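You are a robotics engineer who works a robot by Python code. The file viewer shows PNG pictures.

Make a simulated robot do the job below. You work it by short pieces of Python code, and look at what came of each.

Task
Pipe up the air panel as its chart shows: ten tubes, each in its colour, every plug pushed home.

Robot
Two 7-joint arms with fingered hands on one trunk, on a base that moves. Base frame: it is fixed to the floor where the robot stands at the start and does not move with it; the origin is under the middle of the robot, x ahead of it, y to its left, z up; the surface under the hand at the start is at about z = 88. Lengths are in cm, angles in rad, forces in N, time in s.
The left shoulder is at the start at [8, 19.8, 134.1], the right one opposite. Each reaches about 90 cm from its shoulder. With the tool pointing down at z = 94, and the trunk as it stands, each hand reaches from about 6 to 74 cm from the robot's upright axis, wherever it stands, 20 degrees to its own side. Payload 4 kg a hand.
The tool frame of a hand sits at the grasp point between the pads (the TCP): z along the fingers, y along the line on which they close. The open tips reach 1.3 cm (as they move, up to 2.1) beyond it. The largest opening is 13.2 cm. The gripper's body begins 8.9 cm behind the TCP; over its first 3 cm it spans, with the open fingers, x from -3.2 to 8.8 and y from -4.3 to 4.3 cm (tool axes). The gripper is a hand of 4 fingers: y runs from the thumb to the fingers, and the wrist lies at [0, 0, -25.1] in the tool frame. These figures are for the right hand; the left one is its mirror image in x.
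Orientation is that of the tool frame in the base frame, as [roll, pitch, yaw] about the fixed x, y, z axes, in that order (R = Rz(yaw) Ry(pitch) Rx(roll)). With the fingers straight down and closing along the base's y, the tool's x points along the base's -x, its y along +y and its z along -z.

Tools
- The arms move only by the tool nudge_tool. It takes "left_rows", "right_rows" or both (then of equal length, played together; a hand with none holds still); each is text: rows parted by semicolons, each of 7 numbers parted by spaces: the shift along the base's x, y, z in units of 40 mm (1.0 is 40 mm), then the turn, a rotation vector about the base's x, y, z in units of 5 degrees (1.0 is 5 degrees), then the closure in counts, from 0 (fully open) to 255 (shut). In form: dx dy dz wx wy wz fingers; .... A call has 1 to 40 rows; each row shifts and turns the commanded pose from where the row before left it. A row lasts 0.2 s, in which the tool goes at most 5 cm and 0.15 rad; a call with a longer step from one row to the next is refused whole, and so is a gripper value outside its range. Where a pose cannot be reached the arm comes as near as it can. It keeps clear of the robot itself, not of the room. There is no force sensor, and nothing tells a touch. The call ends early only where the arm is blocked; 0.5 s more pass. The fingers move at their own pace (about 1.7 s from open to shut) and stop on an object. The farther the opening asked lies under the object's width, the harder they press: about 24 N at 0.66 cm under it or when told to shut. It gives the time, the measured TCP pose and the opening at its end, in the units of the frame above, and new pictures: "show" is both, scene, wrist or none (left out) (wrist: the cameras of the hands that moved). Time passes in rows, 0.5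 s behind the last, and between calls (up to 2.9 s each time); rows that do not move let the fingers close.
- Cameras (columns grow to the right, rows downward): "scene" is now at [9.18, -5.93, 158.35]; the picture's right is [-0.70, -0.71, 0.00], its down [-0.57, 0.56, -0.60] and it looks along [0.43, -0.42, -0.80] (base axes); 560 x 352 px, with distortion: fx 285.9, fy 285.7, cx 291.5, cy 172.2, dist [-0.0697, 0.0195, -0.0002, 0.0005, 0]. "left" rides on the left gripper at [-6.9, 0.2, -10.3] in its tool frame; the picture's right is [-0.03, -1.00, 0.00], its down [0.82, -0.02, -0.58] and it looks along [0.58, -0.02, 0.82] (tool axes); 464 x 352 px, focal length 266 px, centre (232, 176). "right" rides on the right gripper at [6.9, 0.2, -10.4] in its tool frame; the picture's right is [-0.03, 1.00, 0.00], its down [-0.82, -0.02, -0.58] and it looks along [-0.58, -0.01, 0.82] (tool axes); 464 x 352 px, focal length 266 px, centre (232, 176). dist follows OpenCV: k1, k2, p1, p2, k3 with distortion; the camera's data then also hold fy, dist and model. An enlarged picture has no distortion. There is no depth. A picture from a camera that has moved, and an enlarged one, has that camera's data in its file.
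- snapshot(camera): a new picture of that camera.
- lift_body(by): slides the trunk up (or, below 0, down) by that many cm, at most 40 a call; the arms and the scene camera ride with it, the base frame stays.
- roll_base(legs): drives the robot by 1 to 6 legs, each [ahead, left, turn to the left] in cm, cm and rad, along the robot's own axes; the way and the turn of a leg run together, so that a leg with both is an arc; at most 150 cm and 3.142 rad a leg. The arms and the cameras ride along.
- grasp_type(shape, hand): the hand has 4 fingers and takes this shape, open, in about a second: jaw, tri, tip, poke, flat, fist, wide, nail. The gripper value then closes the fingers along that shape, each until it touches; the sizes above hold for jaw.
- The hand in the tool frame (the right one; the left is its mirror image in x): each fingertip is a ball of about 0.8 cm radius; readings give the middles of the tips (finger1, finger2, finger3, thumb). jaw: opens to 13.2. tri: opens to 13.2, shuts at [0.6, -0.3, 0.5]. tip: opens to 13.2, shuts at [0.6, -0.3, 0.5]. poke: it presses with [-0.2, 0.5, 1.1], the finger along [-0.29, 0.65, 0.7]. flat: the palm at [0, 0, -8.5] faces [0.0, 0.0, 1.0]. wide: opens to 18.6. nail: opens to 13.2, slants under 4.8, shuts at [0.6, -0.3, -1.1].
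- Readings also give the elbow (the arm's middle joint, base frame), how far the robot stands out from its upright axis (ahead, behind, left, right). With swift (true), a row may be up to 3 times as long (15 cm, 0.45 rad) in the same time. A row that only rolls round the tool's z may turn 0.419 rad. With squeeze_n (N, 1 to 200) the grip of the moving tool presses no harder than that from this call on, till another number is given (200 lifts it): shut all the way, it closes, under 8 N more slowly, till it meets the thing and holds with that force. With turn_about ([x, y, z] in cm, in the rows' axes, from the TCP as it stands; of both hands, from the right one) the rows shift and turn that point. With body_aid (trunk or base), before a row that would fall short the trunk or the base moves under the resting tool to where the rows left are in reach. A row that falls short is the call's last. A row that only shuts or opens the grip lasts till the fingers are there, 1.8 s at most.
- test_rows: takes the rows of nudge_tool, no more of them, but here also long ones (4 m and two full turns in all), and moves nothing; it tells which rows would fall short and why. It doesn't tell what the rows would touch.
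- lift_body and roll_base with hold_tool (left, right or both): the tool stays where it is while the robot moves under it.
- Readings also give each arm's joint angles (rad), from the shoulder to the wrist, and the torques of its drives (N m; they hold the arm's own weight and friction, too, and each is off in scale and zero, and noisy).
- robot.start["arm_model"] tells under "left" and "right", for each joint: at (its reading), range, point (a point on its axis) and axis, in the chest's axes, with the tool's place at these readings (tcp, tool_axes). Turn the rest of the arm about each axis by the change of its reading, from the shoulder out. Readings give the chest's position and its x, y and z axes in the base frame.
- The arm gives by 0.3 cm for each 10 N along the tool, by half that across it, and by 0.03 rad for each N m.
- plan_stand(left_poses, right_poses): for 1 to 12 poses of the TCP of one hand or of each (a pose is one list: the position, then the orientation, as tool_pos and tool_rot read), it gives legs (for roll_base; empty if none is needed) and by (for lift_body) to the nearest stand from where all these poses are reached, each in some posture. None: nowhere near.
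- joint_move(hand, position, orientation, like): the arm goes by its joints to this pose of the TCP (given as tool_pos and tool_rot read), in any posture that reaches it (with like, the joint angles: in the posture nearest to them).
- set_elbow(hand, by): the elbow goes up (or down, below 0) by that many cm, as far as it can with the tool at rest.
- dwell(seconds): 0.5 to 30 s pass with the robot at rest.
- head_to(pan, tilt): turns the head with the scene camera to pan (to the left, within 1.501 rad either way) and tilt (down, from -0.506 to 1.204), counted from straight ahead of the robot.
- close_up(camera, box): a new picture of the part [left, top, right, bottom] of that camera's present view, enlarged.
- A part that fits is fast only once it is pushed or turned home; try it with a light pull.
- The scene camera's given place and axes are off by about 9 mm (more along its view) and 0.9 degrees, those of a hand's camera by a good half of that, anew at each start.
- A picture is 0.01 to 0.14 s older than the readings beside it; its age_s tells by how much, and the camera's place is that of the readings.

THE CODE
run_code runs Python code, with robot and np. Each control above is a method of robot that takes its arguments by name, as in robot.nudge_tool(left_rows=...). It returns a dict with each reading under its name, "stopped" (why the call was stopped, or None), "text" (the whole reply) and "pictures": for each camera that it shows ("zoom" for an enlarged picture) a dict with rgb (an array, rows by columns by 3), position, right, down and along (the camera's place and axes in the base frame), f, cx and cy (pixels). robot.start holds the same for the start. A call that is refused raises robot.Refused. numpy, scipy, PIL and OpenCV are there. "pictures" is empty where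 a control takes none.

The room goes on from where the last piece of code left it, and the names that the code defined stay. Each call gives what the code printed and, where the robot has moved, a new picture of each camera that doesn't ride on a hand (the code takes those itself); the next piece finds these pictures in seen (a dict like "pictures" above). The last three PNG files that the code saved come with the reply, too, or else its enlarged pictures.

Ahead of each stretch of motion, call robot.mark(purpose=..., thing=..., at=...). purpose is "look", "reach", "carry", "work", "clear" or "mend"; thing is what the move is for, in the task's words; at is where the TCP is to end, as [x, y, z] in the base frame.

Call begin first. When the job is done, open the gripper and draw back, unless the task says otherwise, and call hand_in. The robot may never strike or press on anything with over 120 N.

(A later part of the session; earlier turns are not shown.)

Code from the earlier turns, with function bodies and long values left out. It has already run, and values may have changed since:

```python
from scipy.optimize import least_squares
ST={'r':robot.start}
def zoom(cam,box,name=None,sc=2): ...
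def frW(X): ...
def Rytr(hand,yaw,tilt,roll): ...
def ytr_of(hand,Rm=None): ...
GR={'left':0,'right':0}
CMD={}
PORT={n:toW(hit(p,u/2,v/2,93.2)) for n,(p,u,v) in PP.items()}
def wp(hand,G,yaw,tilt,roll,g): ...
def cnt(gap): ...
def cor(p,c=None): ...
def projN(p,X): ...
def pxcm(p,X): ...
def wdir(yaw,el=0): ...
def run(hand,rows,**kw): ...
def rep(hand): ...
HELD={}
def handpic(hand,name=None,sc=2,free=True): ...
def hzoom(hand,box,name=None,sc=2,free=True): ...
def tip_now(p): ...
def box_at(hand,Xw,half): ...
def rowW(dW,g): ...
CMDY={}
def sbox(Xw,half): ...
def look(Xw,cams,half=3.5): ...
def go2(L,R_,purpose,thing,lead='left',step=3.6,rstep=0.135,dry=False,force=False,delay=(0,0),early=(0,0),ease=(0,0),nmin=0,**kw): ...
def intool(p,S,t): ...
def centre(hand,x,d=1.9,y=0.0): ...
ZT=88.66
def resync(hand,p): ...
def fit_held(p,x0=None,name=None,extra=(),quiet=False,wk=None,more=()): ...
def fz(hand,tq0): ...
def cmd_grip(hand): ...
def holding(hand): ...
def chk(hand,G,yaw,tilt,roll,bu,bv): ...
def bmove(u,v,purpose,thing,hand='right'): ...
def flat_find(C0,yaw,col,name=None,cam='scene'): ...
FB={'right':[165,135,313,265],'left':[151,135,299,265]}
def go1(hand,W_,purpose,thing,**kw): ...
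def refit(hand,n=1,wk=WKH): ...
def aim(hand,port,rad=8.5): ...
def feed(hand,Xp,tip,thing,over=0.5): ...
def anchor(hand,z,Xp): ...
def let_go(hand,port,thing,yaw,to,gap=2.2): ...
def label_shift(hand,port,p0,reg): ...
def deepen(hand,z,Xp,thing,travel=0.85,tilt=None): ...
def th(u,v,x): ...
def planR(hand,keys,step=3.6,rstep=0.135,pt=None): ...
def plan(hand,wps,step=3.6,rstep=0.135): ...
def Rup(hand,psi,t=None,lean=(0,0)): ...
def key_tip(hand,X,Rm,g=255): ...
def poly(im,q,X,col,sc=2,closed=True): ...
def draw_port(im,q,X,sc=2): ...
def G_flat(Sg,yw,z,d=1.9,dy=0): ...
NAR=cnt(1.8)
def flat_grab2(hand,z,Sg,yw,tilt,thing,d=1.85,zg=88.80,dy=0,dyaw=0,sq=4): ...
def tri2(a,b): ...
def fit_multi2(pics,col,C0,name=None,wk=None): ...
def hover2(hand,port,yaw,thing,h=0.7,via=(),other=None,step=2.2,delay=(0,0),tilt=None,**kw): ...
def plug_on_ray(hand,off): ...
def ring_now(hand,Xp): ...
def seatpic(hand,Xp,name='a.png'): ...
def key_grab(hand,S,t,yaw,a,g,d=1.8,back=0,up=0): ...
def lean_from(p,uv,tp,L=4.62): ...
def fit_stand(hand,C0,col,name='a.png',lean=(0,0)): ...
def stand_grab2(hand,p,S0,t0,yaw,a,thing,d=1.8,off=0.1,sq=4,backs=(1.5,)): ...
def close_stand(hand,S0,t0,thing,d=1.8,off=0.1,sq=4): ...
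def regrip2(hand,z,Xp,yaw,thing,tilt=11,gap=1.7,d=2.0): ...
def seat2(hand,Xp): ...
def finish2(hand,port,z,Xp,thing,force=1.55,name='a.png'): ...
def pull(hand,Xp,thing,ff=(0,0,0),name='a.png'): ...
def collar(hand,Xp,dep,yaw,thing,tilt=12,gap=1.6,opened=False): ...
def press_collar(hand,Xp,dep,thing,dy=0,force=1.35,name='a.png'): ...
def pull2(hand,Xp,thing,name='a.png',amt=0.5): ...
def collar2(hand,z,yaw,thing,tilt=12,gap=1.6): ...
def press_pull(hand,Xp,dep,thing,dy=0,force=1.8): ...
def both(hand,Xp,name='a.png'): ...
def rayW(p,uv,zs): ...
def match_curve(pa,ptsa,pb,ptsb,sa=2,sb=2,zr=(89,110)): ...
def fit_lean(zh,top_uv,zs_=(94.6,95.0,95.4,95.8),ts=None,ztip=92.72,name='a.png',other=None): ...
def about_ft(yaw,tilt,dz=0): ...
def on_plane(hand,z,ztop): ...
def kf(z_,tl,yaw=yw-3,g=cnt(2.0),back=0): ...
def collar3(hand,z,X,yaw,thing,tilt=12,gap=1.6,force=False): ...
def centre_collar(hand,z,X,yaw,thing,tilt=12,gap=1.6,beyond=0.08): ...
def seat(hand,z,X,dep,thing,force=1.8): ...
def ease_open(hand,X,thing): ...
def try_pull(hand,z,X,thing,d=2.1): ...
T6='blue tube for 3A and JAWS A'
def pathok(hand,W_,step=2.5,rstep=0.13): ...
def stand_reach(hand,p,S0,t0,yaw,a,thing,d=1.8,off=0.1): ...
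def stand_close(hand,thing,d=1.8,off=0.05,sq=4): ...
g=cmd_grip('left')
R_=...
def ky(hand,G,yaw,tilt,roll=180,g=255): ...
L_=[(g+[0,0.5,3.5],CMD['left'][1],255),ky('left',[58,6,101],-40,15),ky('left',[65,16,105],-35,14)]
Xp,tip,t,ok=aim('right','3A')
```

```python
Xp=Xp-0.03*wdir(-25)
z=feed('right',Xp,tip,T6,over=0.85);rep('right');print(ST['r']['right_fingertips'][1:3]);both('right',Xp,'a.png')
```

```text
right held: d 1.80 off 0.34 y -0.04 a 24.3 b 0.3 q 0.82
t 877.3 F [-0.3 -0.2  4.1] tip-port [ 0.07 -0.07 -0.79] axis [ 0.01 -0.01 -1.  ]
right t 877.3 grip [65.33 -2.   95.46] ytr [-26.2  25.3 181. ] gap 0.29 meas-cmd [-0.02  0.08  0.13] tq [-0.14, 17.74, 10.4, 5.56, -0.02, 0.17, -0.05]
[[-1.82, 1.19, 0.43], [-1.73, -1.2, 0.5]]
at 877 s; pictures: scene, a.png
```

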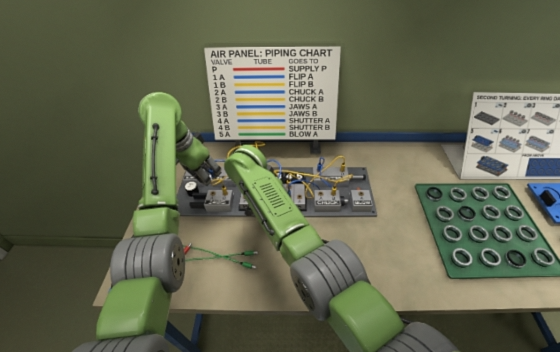

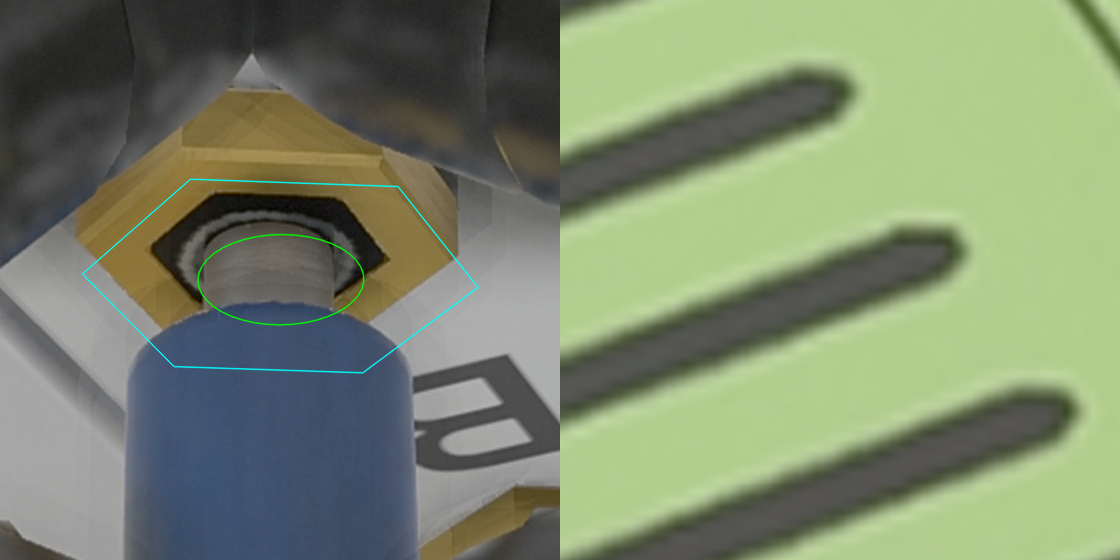

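```python
def to_collar(hand,z,Xp,yaw,thing,tilt=12):
    zt,(X3,uv,sc)=ring_now(hand,Xp);print('ring',X3-Xp,'%.1f'%sc);X=X3 if sc>0.9 else Xp;anchor(hand,z,X)
    z=collar3(hand,z,X,yaw,thing,tilt=tilt)
    if z is None: return None,X,0
    zt,(X3,uv,sc)=ring_now(hand,X);print('ring',X3-X,'%.1f'%sc);X=X3 if sc>0.9 else X;dep=anchor(hand,z,X);print(tip_now(z));return z,X,dep
z_,X3,dep=to_collar('right',z,Xp,-25,T6)
```

```text
ring [-0.15  0.04  0.  ] 0.8
in tool: d 1.75 off 0.26 y -0.04 a 24.3 b 0.3
anchored by -0.09, depth 0.74
right t 880.2 grip [65.65 -2.18 96.53] ytr [-24.2  11.7 179. ] gap 1.56 meas-cmd [ 0.04 -0.03 -0.26] tq [-0.22, 22.0, 13.27, 6.49, -0.1, 0.01, -0.06]
right held: d 3.03 off -0.08 y -0.06 a 9.9 b -0.4 q 0.80
ring [-0.19 -0.02  0.  ] 1.1
in tool: d 2.82 off -0.25 y -0.06 a 9.9 b -0.4
anchored by -0.27, depth 0.72
(array([65.46, -2.14, 92.41]), array([ 0.03, -0.02, -1.  ]))
at 880 s; pictures: scene, c.png
```

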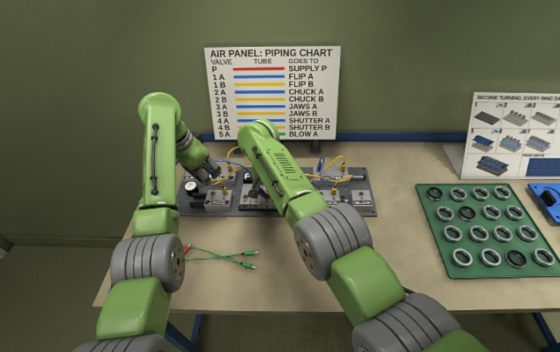

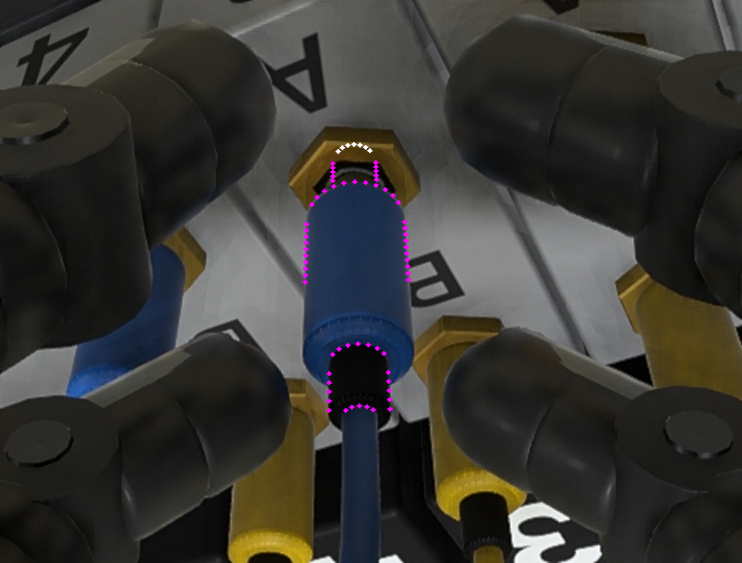

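```python
def trim(hand,x,thing,off=-0.04,d=3.1):
    dv=centre(hand,[x[0],x[1]-off,x[2],x[3]],d=d)
    if np.linalg.norm(dv)>0.1: robot.mark(purpose='work',thing=thing,at=list((CMD[hand][0]+dv).round(1)));run(hand,[np.r_[dv/4,0,0,0,GR[hand]]])
    HELD[hand]['x'][2]=0
trim('right',[2.92,-0.16,-0.06,10/30],T6)
ok=press_pull('right',X3,dep,T6,dy=0);print(ok)
```

```text
pressed: grip [65.7  -2.18 95.93] lag [ 0.32 -0.04  1.32] F [ 0.4 -5.2 21.7] tips [[-1.74, 0.79, 0.38], [-1.8, -0.78, 0.34]]
drop 0.99 (wanted 0.56)
pull: grip [65.6  -2.21 96.09] rise 0.16 lag [ 0.07 -0.09 -0.3 ] F [ 2.3 -0.8 -3.3]
True
at 887 s; pictures: scene, b.png, a.png
```

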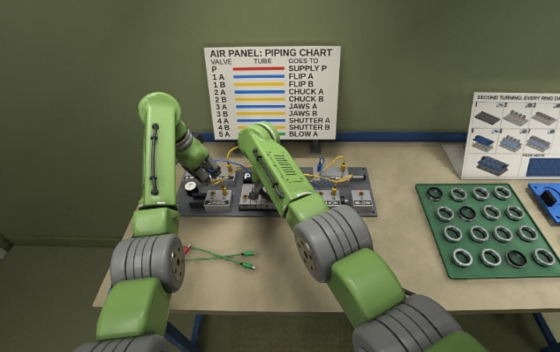

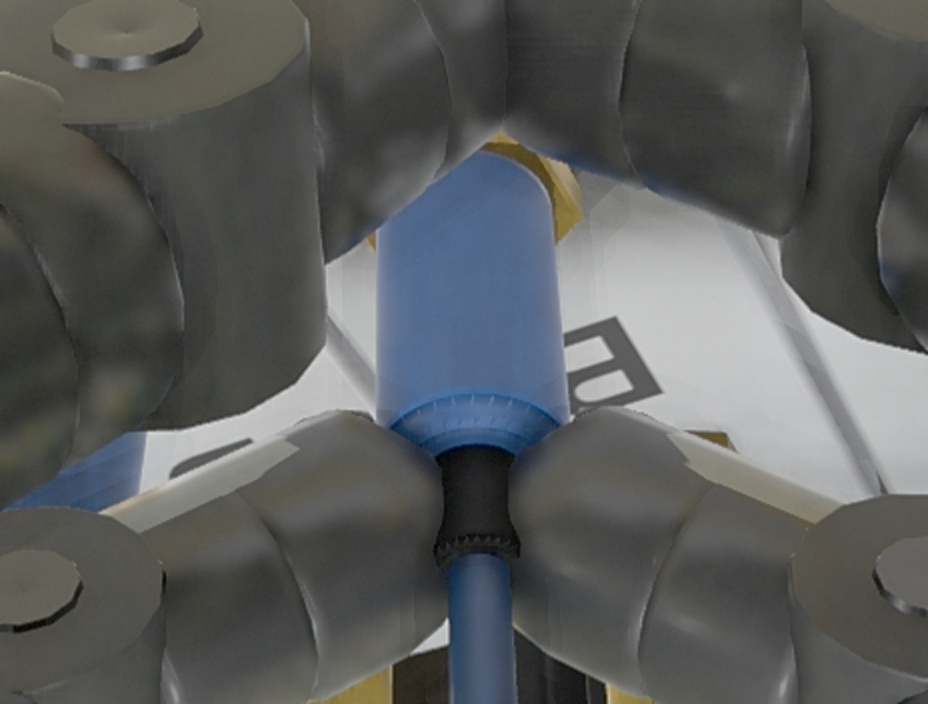

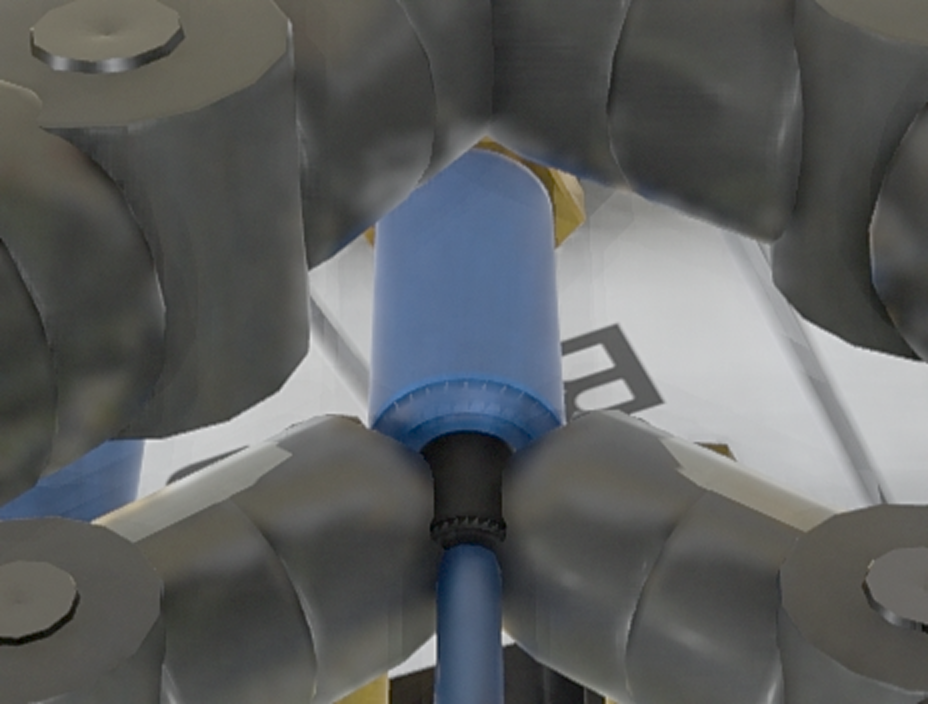

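```python
W_=let_go('right','3A',T6,-25,np.array([58,-8,104.]),gap=1.9);seatpic('right',X3);z=refit('left');print(ST['r']['left_fingertips'][1:3]);handpic('left','b.png',2);
```

```text
-0.686192124219873 206.20858283380954
left held: d 1.89 off 0.34 y 0.20 a 21.0 b -2.1 q 0.78
[[1.77, 1.37, 0.51], [1.77, -0.97, 0.44]]
at 888 s; pictures: scene, a.png, b.png
```

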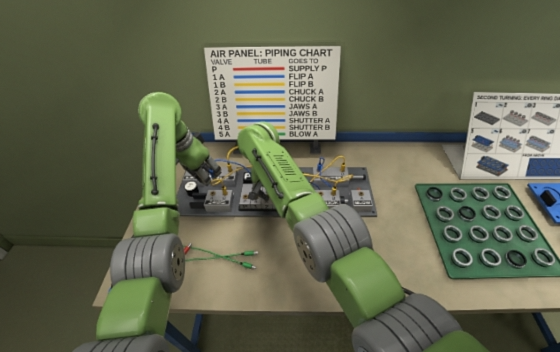

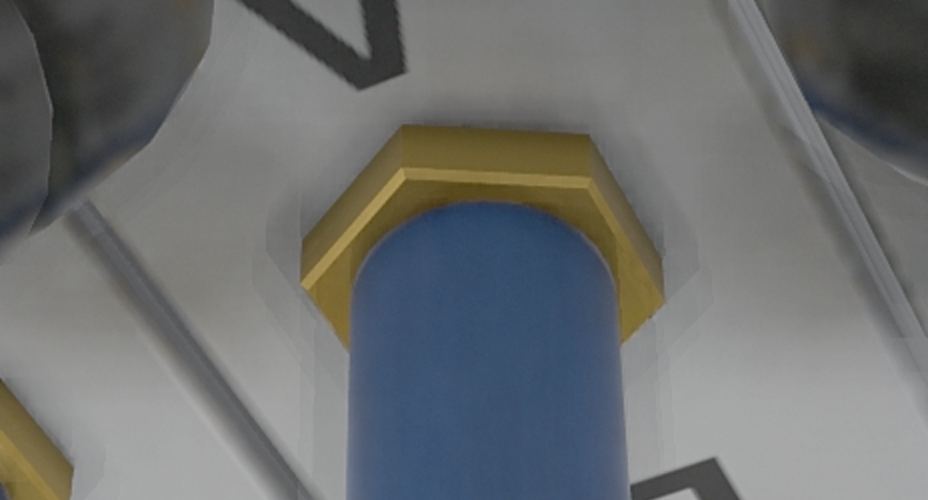

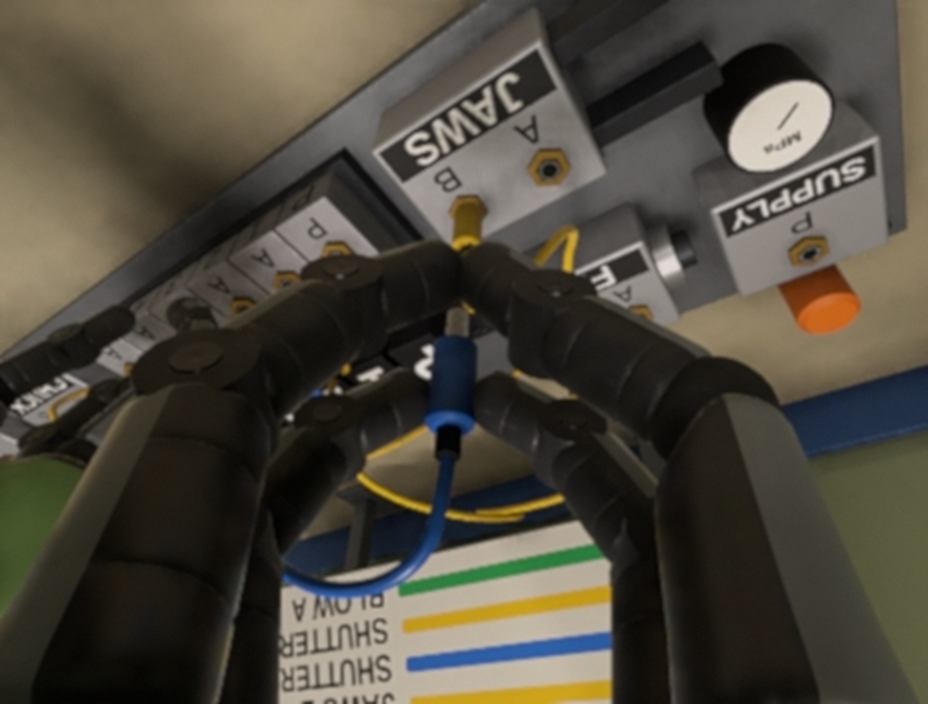

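```python
pL=handpic('left');plug_on_ray('left',0.25);g=cmd_grip('right')
R_=[ky('right',g-1.5*wdir(-25)+[0,0,1.0],-25,14,180,cnt(1.9)),ky('right',g-5*wdir(-25)+[0,0,4.5],-20,16,180,cnt(2.0)),ky('right',[57,-8,104],10,20,180,cnt(2.1))]
r=hover2('left','JA',-35,T6,other=R_,delay=(2,0))
Xp,tip,t,ok=aim('left','JA',rad=12);both('left',Xp,'a.png');handpic('left','b.png',2);print(ST['r']['left_fingertips'][1:3])
```

```text
left t 891.1 grip [67.17 18.9  96.98] ytr [-41.6  20.8 173.7] gap 0.11 meas-cmd [ 0.07 -0.06  0.06] tq [-0.33, 17.72, 11.93, 6.66, 0.51, 0.21, -0.02]
right t 891.1 grip [ 56.9   -8.14 103.95] ytr [ 10.5  20.  179.7] gap 2.13 meas-cmd [-0.1  -0.15 -0.05] tq [-1.34, 13.87, 13.06, 5.66, -0.06, 0.05, 0.05]
left held: d 1.96 off 0.48 y 0.20 a 21.9 b -2.0 q 0.76
[]
tip-port [ 0.19 -0.12  0.59] axis [-0.02  0.01 -1.  ] NO PORT SEEN
[[1.77, 1.37, 0.51], [1.77, -0.97, 0.44]]
at 891 s; pictures: scene, a.png, b.png
```

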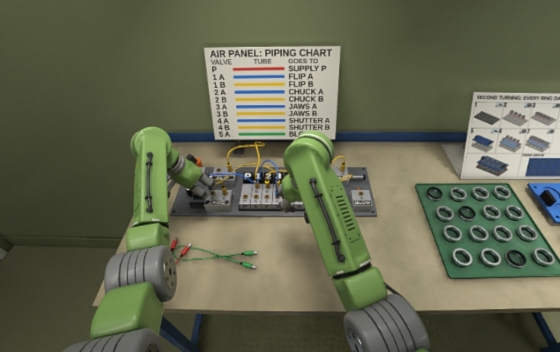

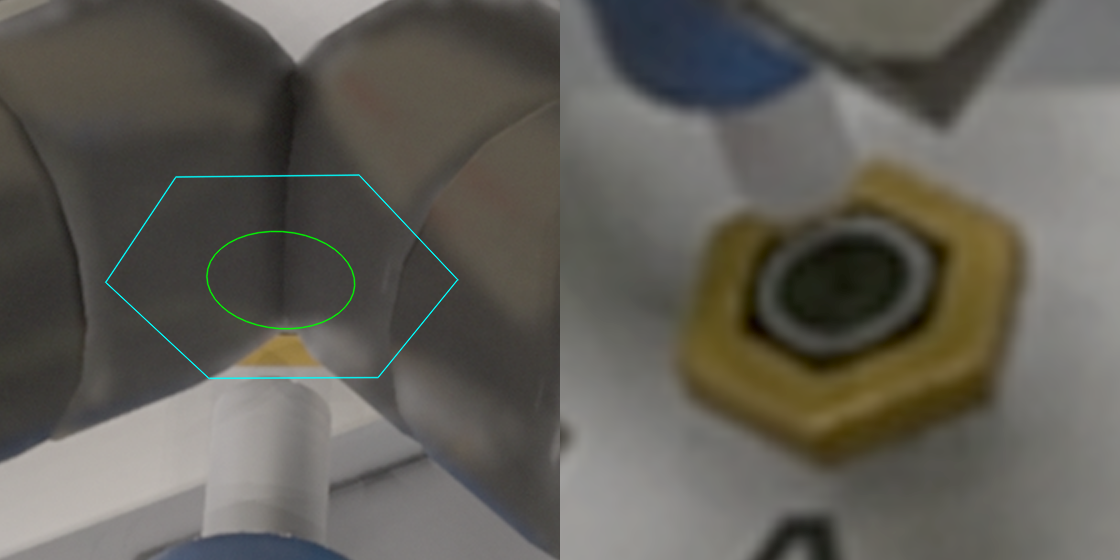

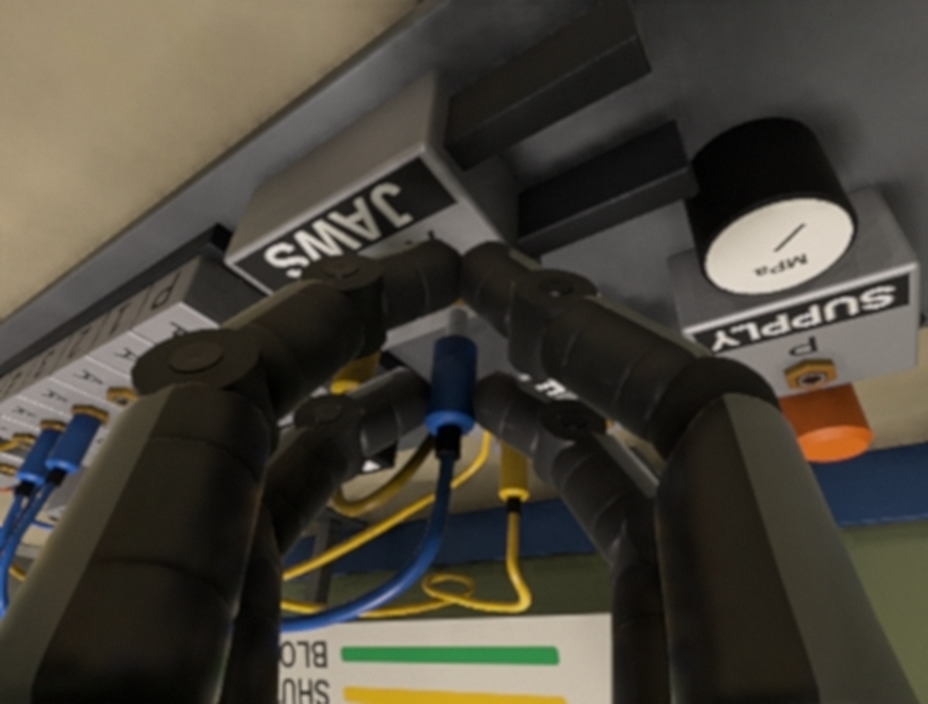

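```python
def rel2(hand,Xp,dh,ds):
    """tip minus port, from pixel offsets (tip - port) read in the two halves of the picture of both()"""
    zt=hzoom(hand,box_at(hand,Xp,1.3));q=cor(zt);zz=look(Xp,['scene'],1.3)[0];qs=cor(zz);k=200/pxcm(qs,frW(Xp))
    f=lambda d:np.r_[(projN(q,frW(Xp+d))-projN(q,frW(Xp)))[0]*2-dh,(projN(qs,frW(Xp+d))-projN(qs,frW(Xp)))[0]*k-ds]
    s_=least_squares(f,[0,0,0.5]);print('tip-port',s_.x,'res',s_.fun.round(1));return s_.x
d_=rel2('left',Xp,np.array([271-280,415-272]),np.array([793-845,174-284]))
```

```text
tip-port [-0.06  0.05  0.97] res [-2.8 -5.3 -0.7 -5.9]
at 891 s; pictures: 1999_zoom.png, 2001_zoom.png
```

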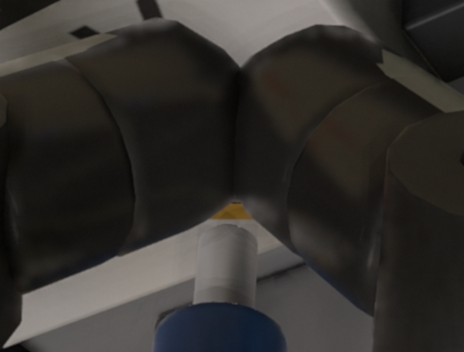

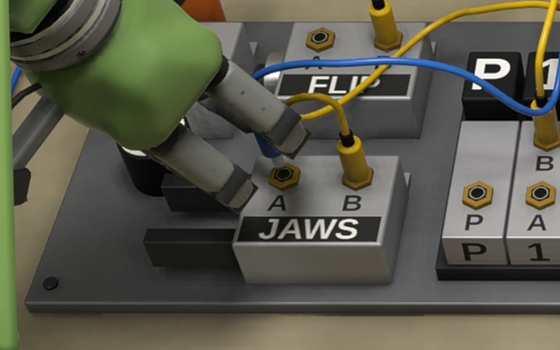

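```python
tip=Xp+[-0.01,0.01,0.88]
z=feed('left',Xp,tip,T6,over=0.8);rep('left');print(ST['r']['left_fingertips'][1:3]);both('left',Xp,'a.png')
```

```text
left held: d 1.86 off 0.43 y 0.21 a 22.3 b -2.2 q 0.83
t 892.2 F [-1.1 -0.   5.6] tip-port [ 0.27 -0.1  -0.68] axis [-0.02  0.01 -1.  ]
left t 892.2 grip [67.18 18.95 95.66] ytr [-41.3  21.1 174.1] gap 0.11 meas-cmd [ 0.07 -0.01  0.41] tq [0.41, 15.41, 9.47, 4.29, 0.29, -0.01, -0.06]
[[1.77, 1.37, 0.51], [1.77, -0.97, 0.44]]
at 892 s; pictures: scene, a.png
```

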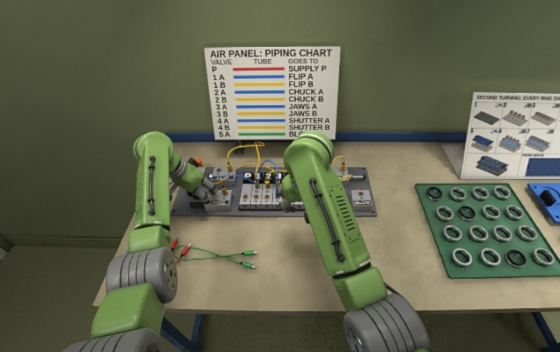

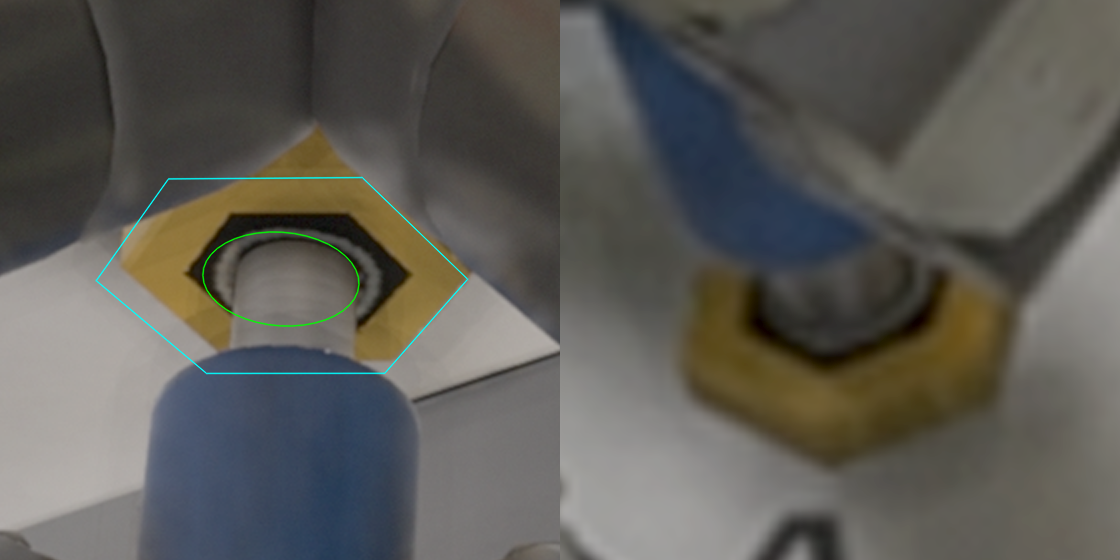

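```python
z_,X3,dep=to_collar('left',z,Xp,-35,T6)
```

```text
ring [0.03 0.08 0.  ] 0.9
in tool: d 1.65 off 0.12 y 0.19 a 22.3 b -2.2
anchored by -0.38, depth 0.47
left t 894.6 grip [67.39 18.71 97.15] ytr [-36.   11.5 179.3] gap 1.67 meas-cmd [0.12 0.03 0.1 ] tq [-0.04, 18.53, 12.97, 4.59, 0.39, 0.21, 0.01]
left held: d 3.47 off 0.10 y 0.05 a 11.5 b 0.1 q 0.81
ring [ 0.14 -0.04  0.  ] 1.4
in tool: d 3.34 off -0.01 y 0.05 a 11.5 b 0.1
anchored by -0.17, depth 0.56
(array([67.36, 18.7 , 92.58]), array([-0., -0., -1.]))
at 895 s; pictures: scene, c.png
```

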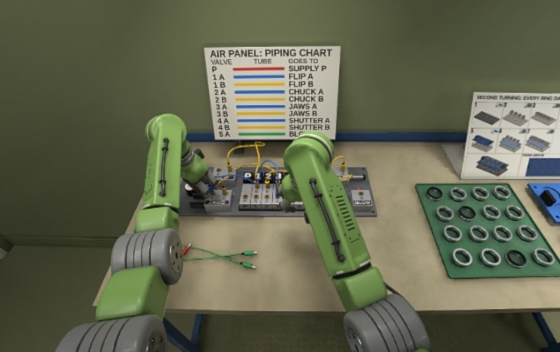

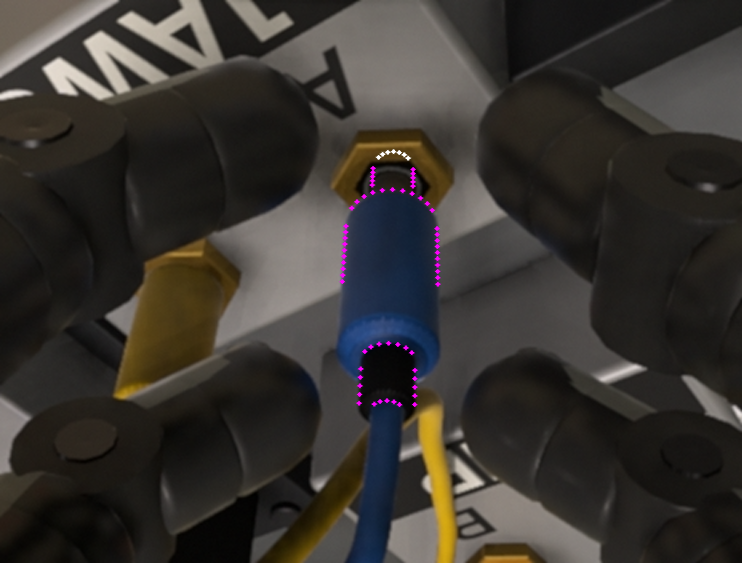

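```python
trim('left',HELD['left']['x'].copy(),T6,off=0.06,d=3.12)
ok=press_pull('left',X3,dep,T6,dy=0);print(ok)
```

```text
pressed: grip [67.62 18.49 95.91] lag [ 0.53 -0.18  1.56] F [ 4.5 -1.9 20.3] tips [[1.8, 0.8, 0.48], [1.79, -0.77, 0.47]]
drop 0.91 (wanted 0.72)
pull: grip [67.37 18.54 96.17] rise 0.26 lag [ 0.13 -0.13 -0.19] F [ 5.3 -1.3 -4.1]
True
at 899 s; pictures: scene, b.png, a.png
```

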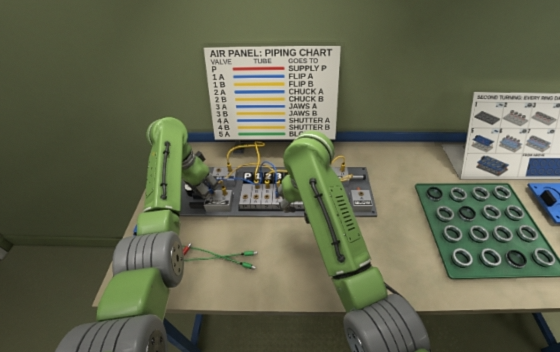

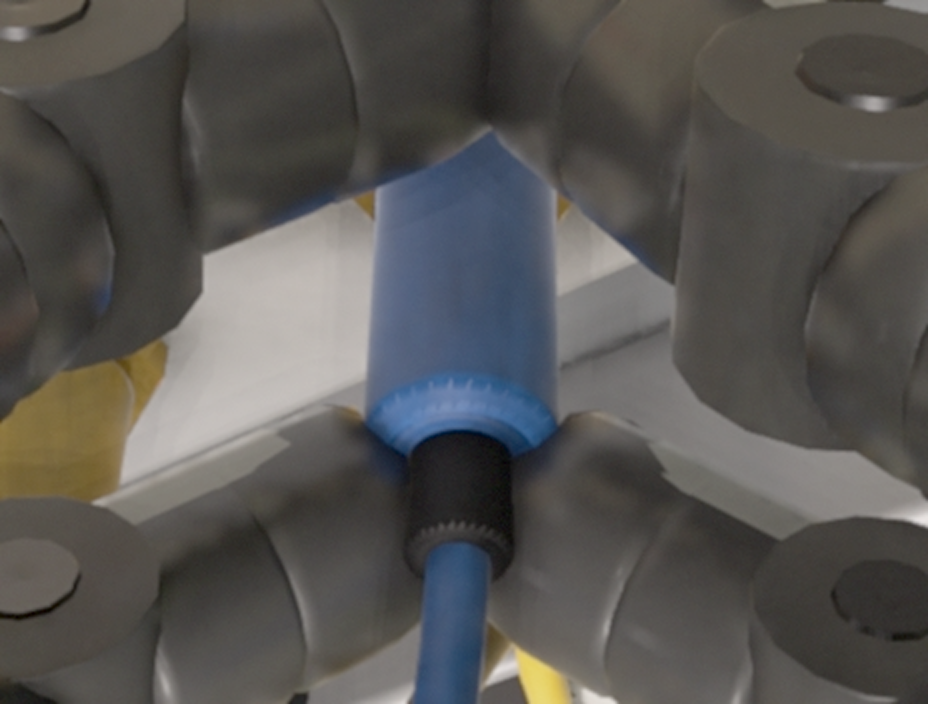

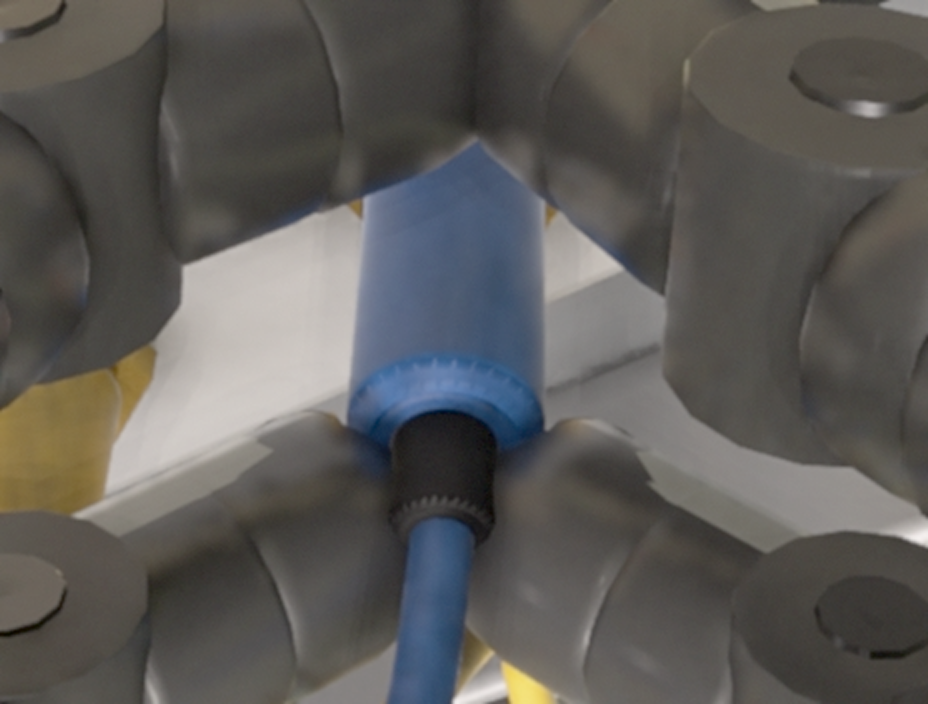

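```python
W_=let_go('left','JA',T6,-35,np.array([58,22,104.]),gap=1.9);seatpic('left',X3);zt=hzoom('left',box_at('left',PORT['JB']+[0,0,0.3],1.5),'b.png',free=False);zs=zoom('scene',sbox(np.array([62,22,92.]),28),'c.png',2)
```

```text
-0.6853455280189156 195.15766396232306
at 900 s; pictures: scene, a.png, b.png, c.png
```

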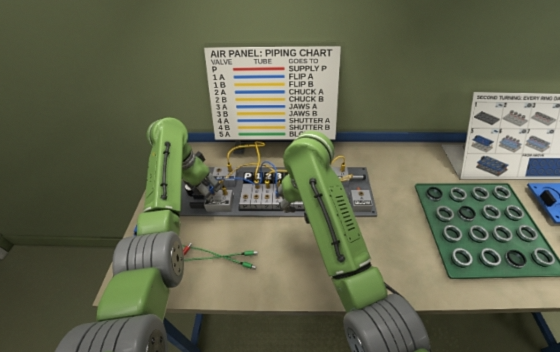

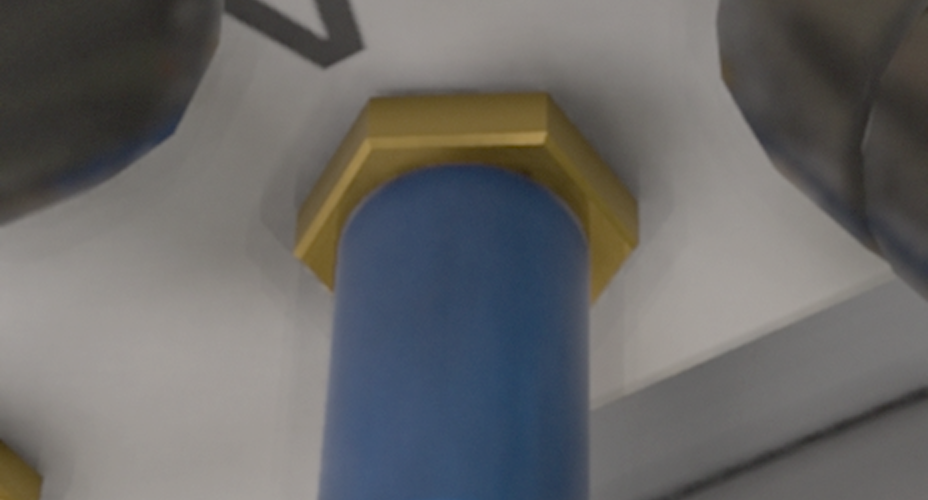

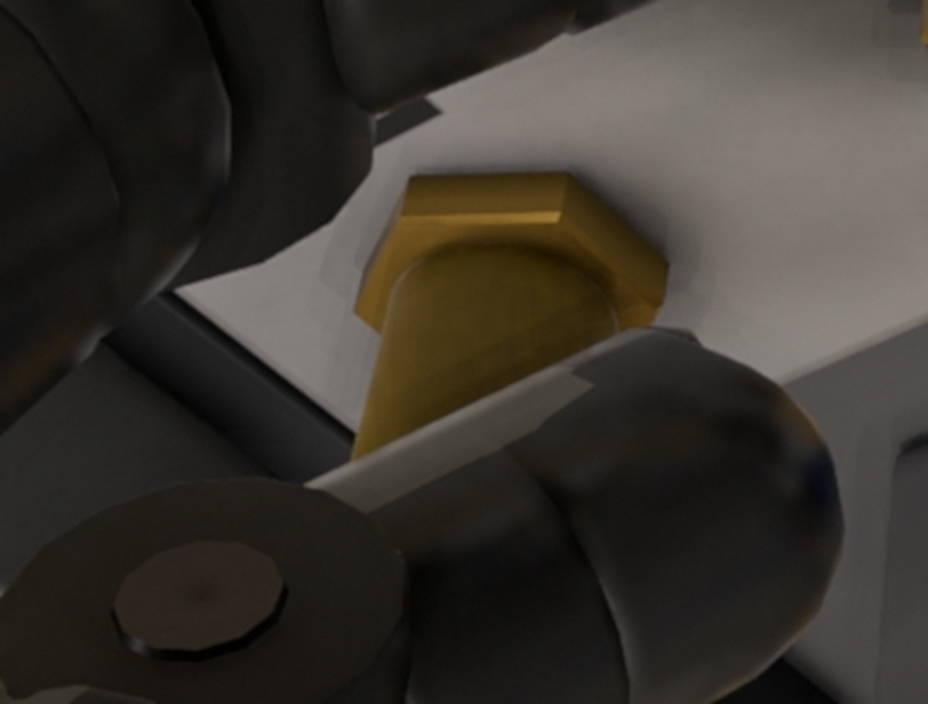

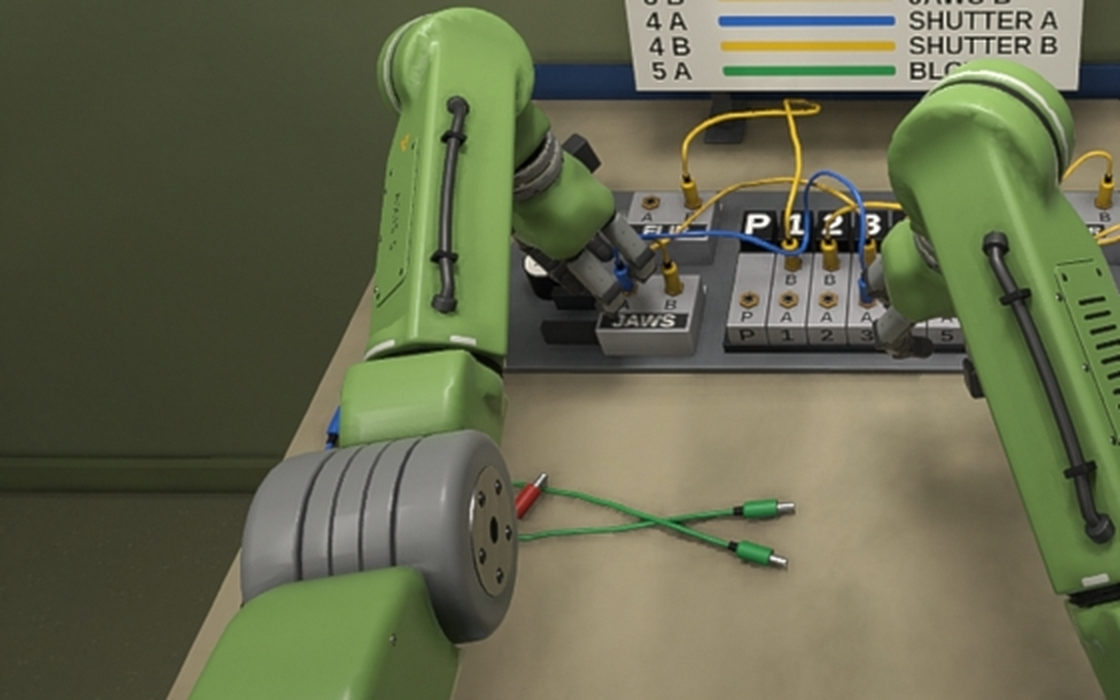

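```python
T7='blue tube for 2A and CHUCK A'
for bu,bv in [(-6,14),(-10,14),(-6,20),(-10,20),(-13,20),(-10,26),(-6,26)]:
    print(bu,bv,chk('left',[55.8,40.7,88.8],-15,70,0,bu,bv),chk('left',[54,27,134.5],-72,134,5,bu,bv),chk('right',[51,29,91],45,16,180,bu,bv))
```

```text
-6 14 (False, array([ 50.,   4.,  12.,  21., 107.,  36.])) (False, array([ 51.,  17.,  25.,  24., 112.,  80.])) (False, array([ 56.,  21.,  25.,   8., 115.,  74.]))
-10 14 (False, array([ 53.,   8.,  15.,  23., 108.,  34.])) (False, array([ 54.,  21.,  28.,  25., 115.,  83.])) (False, array([ 59.,  25.,  29.,   7., 120.,  65.]))
-6 20 (True, array([ 49.,   2.,  10.,  20., 107.,  27.])) (False, array([ 50.,  16.,  24.,  22., 112.,  74.])) (False, array([ 53.,  18.,  24.,  11., 113.,  79.]))
-10 20 (False, array([ 51.,   6.,  14.,  21., 107.,  26.])) (False, array([ 53.,  20.,  27.,  22., 114.,  77.])) (False, array([ 56.,  22.,  27.,  10., 116.,  73.]))
-13 20 (False, array([ 54.,  10.,  17.,  22., 108.,  24.])) (False, array([ 56.,  23.,  30.,  22., 117.,  80.])) (False, array([ 59.,  25.,  30.,  10., 120.,  66.]))
-10 26 (False, array([ 51.,   6.,  13.,  20., 107.,  17.])) (False, array([ 53.,  20.,  27.,  20., 114.,  72.])) (False, array([ 54.,  19.,  26.,  13., 114.,  78.]))
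-6 26 (True, array([ 48.,   2.,   9.,  20., 107.,  17.])) (False, array([ 49.,  16.,  24.,  20., 111.,  68.])) (False, array([ 51.,  16.,  23.,  14., 111.,  83.]))
at 900 s; pictures: none, as the robot has not moved
```

```python
g=cmd_grip('left')
L_=[ky('left',g-1.5*wdir(-35)+[0,0,1.0],-35,14,180,cnt(1.9)),ky('left',g-4.5*wdir(-35)+[0,0,5],-38,16,170,cnt(2.0)),ky('left',[63,19,104],-45,22,155,NAR)]
go1('left',L_,'clear',T6,step=2.0,rstep=0.11)
zz=zoom('scene',sbox(np.array([70,0,95.]),22),'b.png',2)
bmove(-10,16,'reach',T7,hand='left')
zs=zoom('scene',sbox(np.array([52,33,88.5]),20),'a.png',2)
```

```text
left t 902.1 grip [ 62.85  19.07 104.09] ytr [-44.8  22.1 155.2] gap 1.79 meas-cmd [-0.15  0.07  0.09] tq [0.58, 15.76, 10.58, 4.93, 0.66, 0.24, -0.03]
base [-10.17  16.44 135.89] [1.19, -4.6, -0.427]
at 904 s; pictures: scene, b.png, a.png
```

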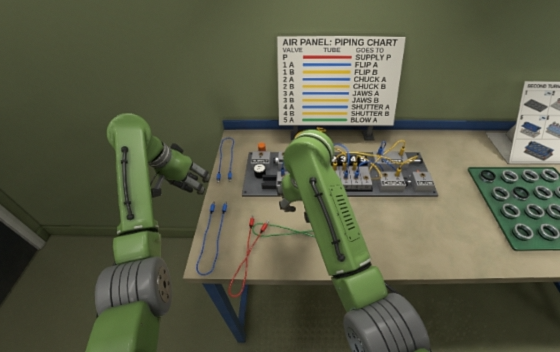

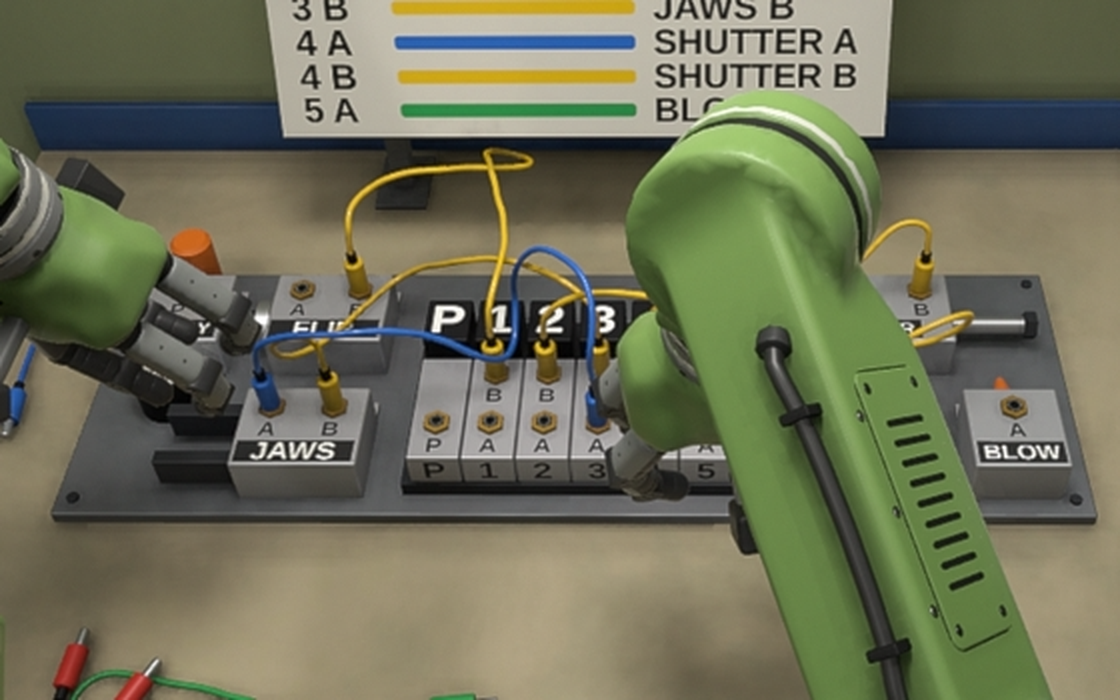

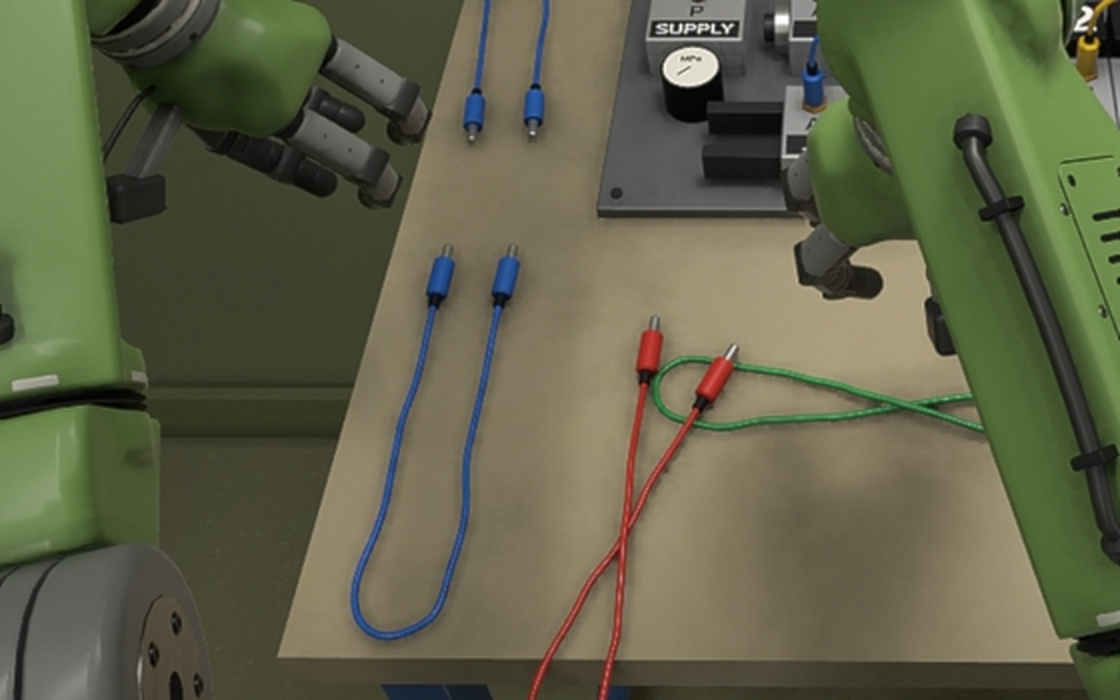

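```python
Sg,yw=flat_find(np.array([56.5,40.7,ZT]),-1,'b');print(Sg,yw);print(cmd_grip('left'))
L_=[wp('left',np.array([57,41,101.]),-52,36,80,NAR),wp('left',G_flat(Sg,yw,94.5),yw-20,62,15,NAR),wp('left',G_flat(Sg,yw,91.0),yw-15,68,0,NAR)]
CMDY['left']=list(ytr_of('left',CMD['left'][1]));print(CMDY['left'],pathok('left',L_))
```

```text
plug [56.68 41.5  88.66] yaw -0.6 res 0.009
[57.98 41.48 88.66] -0.599659038887711
[ 55.19  41.53 104.05]
[np.float64(-44.76692244953924), np.float64(22.122149674429586), np.float64(155.0977882562267)] (False, 27, 'Dmax 53 outmin 7.8 bend 98')
at 904 s; pictures: 2046_zoom.png
```

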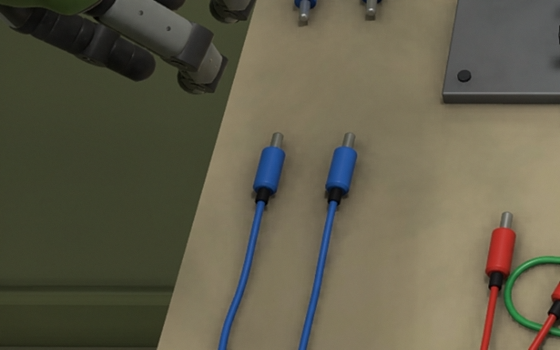

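```python
r=go1('left',L_,'reach',T7,step=2.5,rstep=0.135)
z=hzoom('left',box_at('left',Sg-wdir(yw),3.8));fit_held(z,intool(z,Sg,wdir(yw)),'a.png',more=[intool(z,Sg+[0,-0.7,0],wdir(yw))]);S,t=on_plane('left',z,ZT-0.28);print(S,t,np.degrees(np.arctan2(t[1],t[0])))
```

```text
left t 910.0 grip [56.21 41.51 91.01] ytr [-16.   68.   -0.1] gap 1.79 meas-cmd [0.13 0.01 0.01] tq [-0.22, 9.08, 10.32, 6.54, 0.71, 0.55, 0.01]
in tool: d 1.83 off 2.31 y 0.04 a 22.1 b 15.3
in tool: d 2.03 off 2.32 y -0.69 a 22.1 b 15.3
left held: d 1.71 off 2.58 y 0.10 a 23.1 b 15.1 q 0.75
in tool: d 1.59 off 2.36 y 0.12 a 23.1 b 15.1
[57.8  41.54 88.64] [ 1.   -0.01  0.02] -0.8522475917382876
at 910 s; pictures: scene, a.png
```

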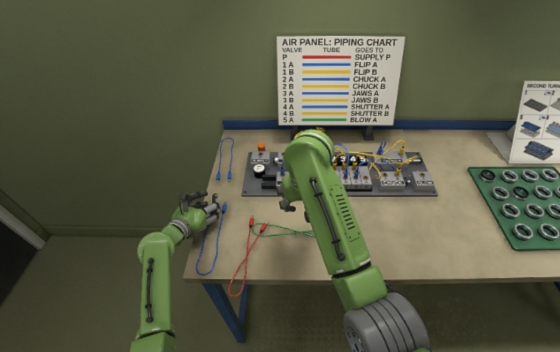

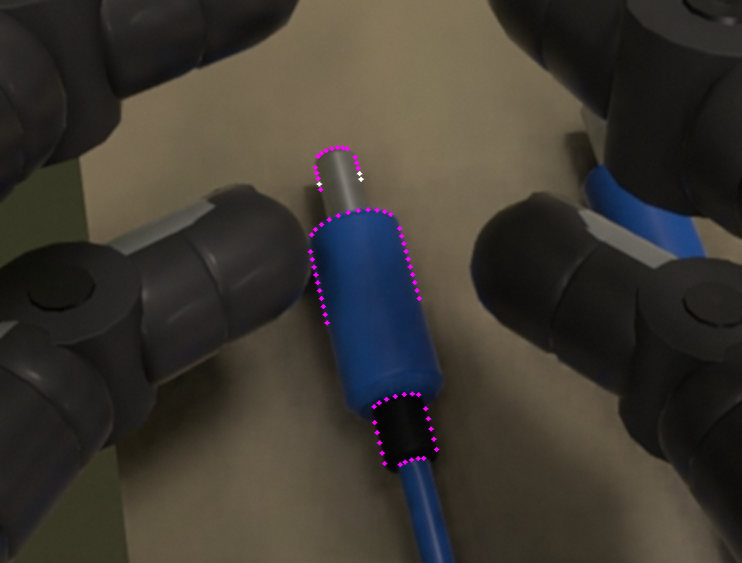

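```python
def flat_down(hand,z,Sg,yw,tilt,thing,dyaw=0,dy=0,zg=88.72,d=1.8):
    resync(hand,z);tq=np.array(ST['r'][hand+'_joint torques']);g_=GR[hand]
    if not go1(hand,[wp(hand,G_flat(Sg,yw,zg+0.7,d,dy),yw+dyaw,tilt,0,g_),wp(hand,G_flat(Sg,yw,zg,d,dy),yw+dyaw,tilt,0,g_)],'reach',thing,step=0.9): return None
    z=hzoom(hand,FB[hand]);fit_held(z,intool(z,Sg,wdir(yw)),'a.png');print('F',fz(hand,tq).round(1),ST['r'][hand+'_fingertips'][1:3]);on_plane(hand,z,ZT-0.28);return z
def flat_close(hand,thing,d=1.8,dz=0):
    x=HELD[hand]['x'];dv=centre(hand,x,d=d);dv[2]=dz;robot.mark(purpose='reach',thing=thing,at=list((CMD[hand][0]+dv).round(1)))
    run(hand,([np.r_[dv/4,0,0,0,GR[hand]]] if np.linalg.norm(dv)>0.12 else [])+[rowW([0,0,0],255)],squeeze_n=4)
    z=hzoom(hand,FB[hand],free=False);fit_held(z,[d,0.15,0,x[3],x[4]],'a.png',wk=[1,1,0.6,1,1,1,1]);print(ST['r'][hand+'_fingertips'][1:3]);on_plane(hand,z,ZT-0.28);return holding(hand)
Sg=np.r_[S[:2],ZT];yw=-0.8
z=flat_down('left',z,Sg,yw,69,T7,dyaw=-15)
```

```text
left t 911.0 grip [55.91 41.45 88.82] ytr [-15.8  69.1   0.2] gap 1.79 meas-cmd [-0.09 -0.13  0.1 ] tq [0.64, 8.65, 10.08, 6.02, 0.64, 0.35, 0.05]
in tool: d 1.80 off 0.12 y 0.08 a 20.9 b 15.1
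left held: d 1.94 off 0.34 y 0.12 a 21.4 b 15.2 q 0.73
F [ 2.8 -0.5 -0.3] [[1.75, 1.72, 0.51], [1.77, -1.63, 0.44]]
in tool: d 1.81 off 0.15 y 0.15 a 21.4 b 15.2
at 911 s; pictures: scene, a.png
```

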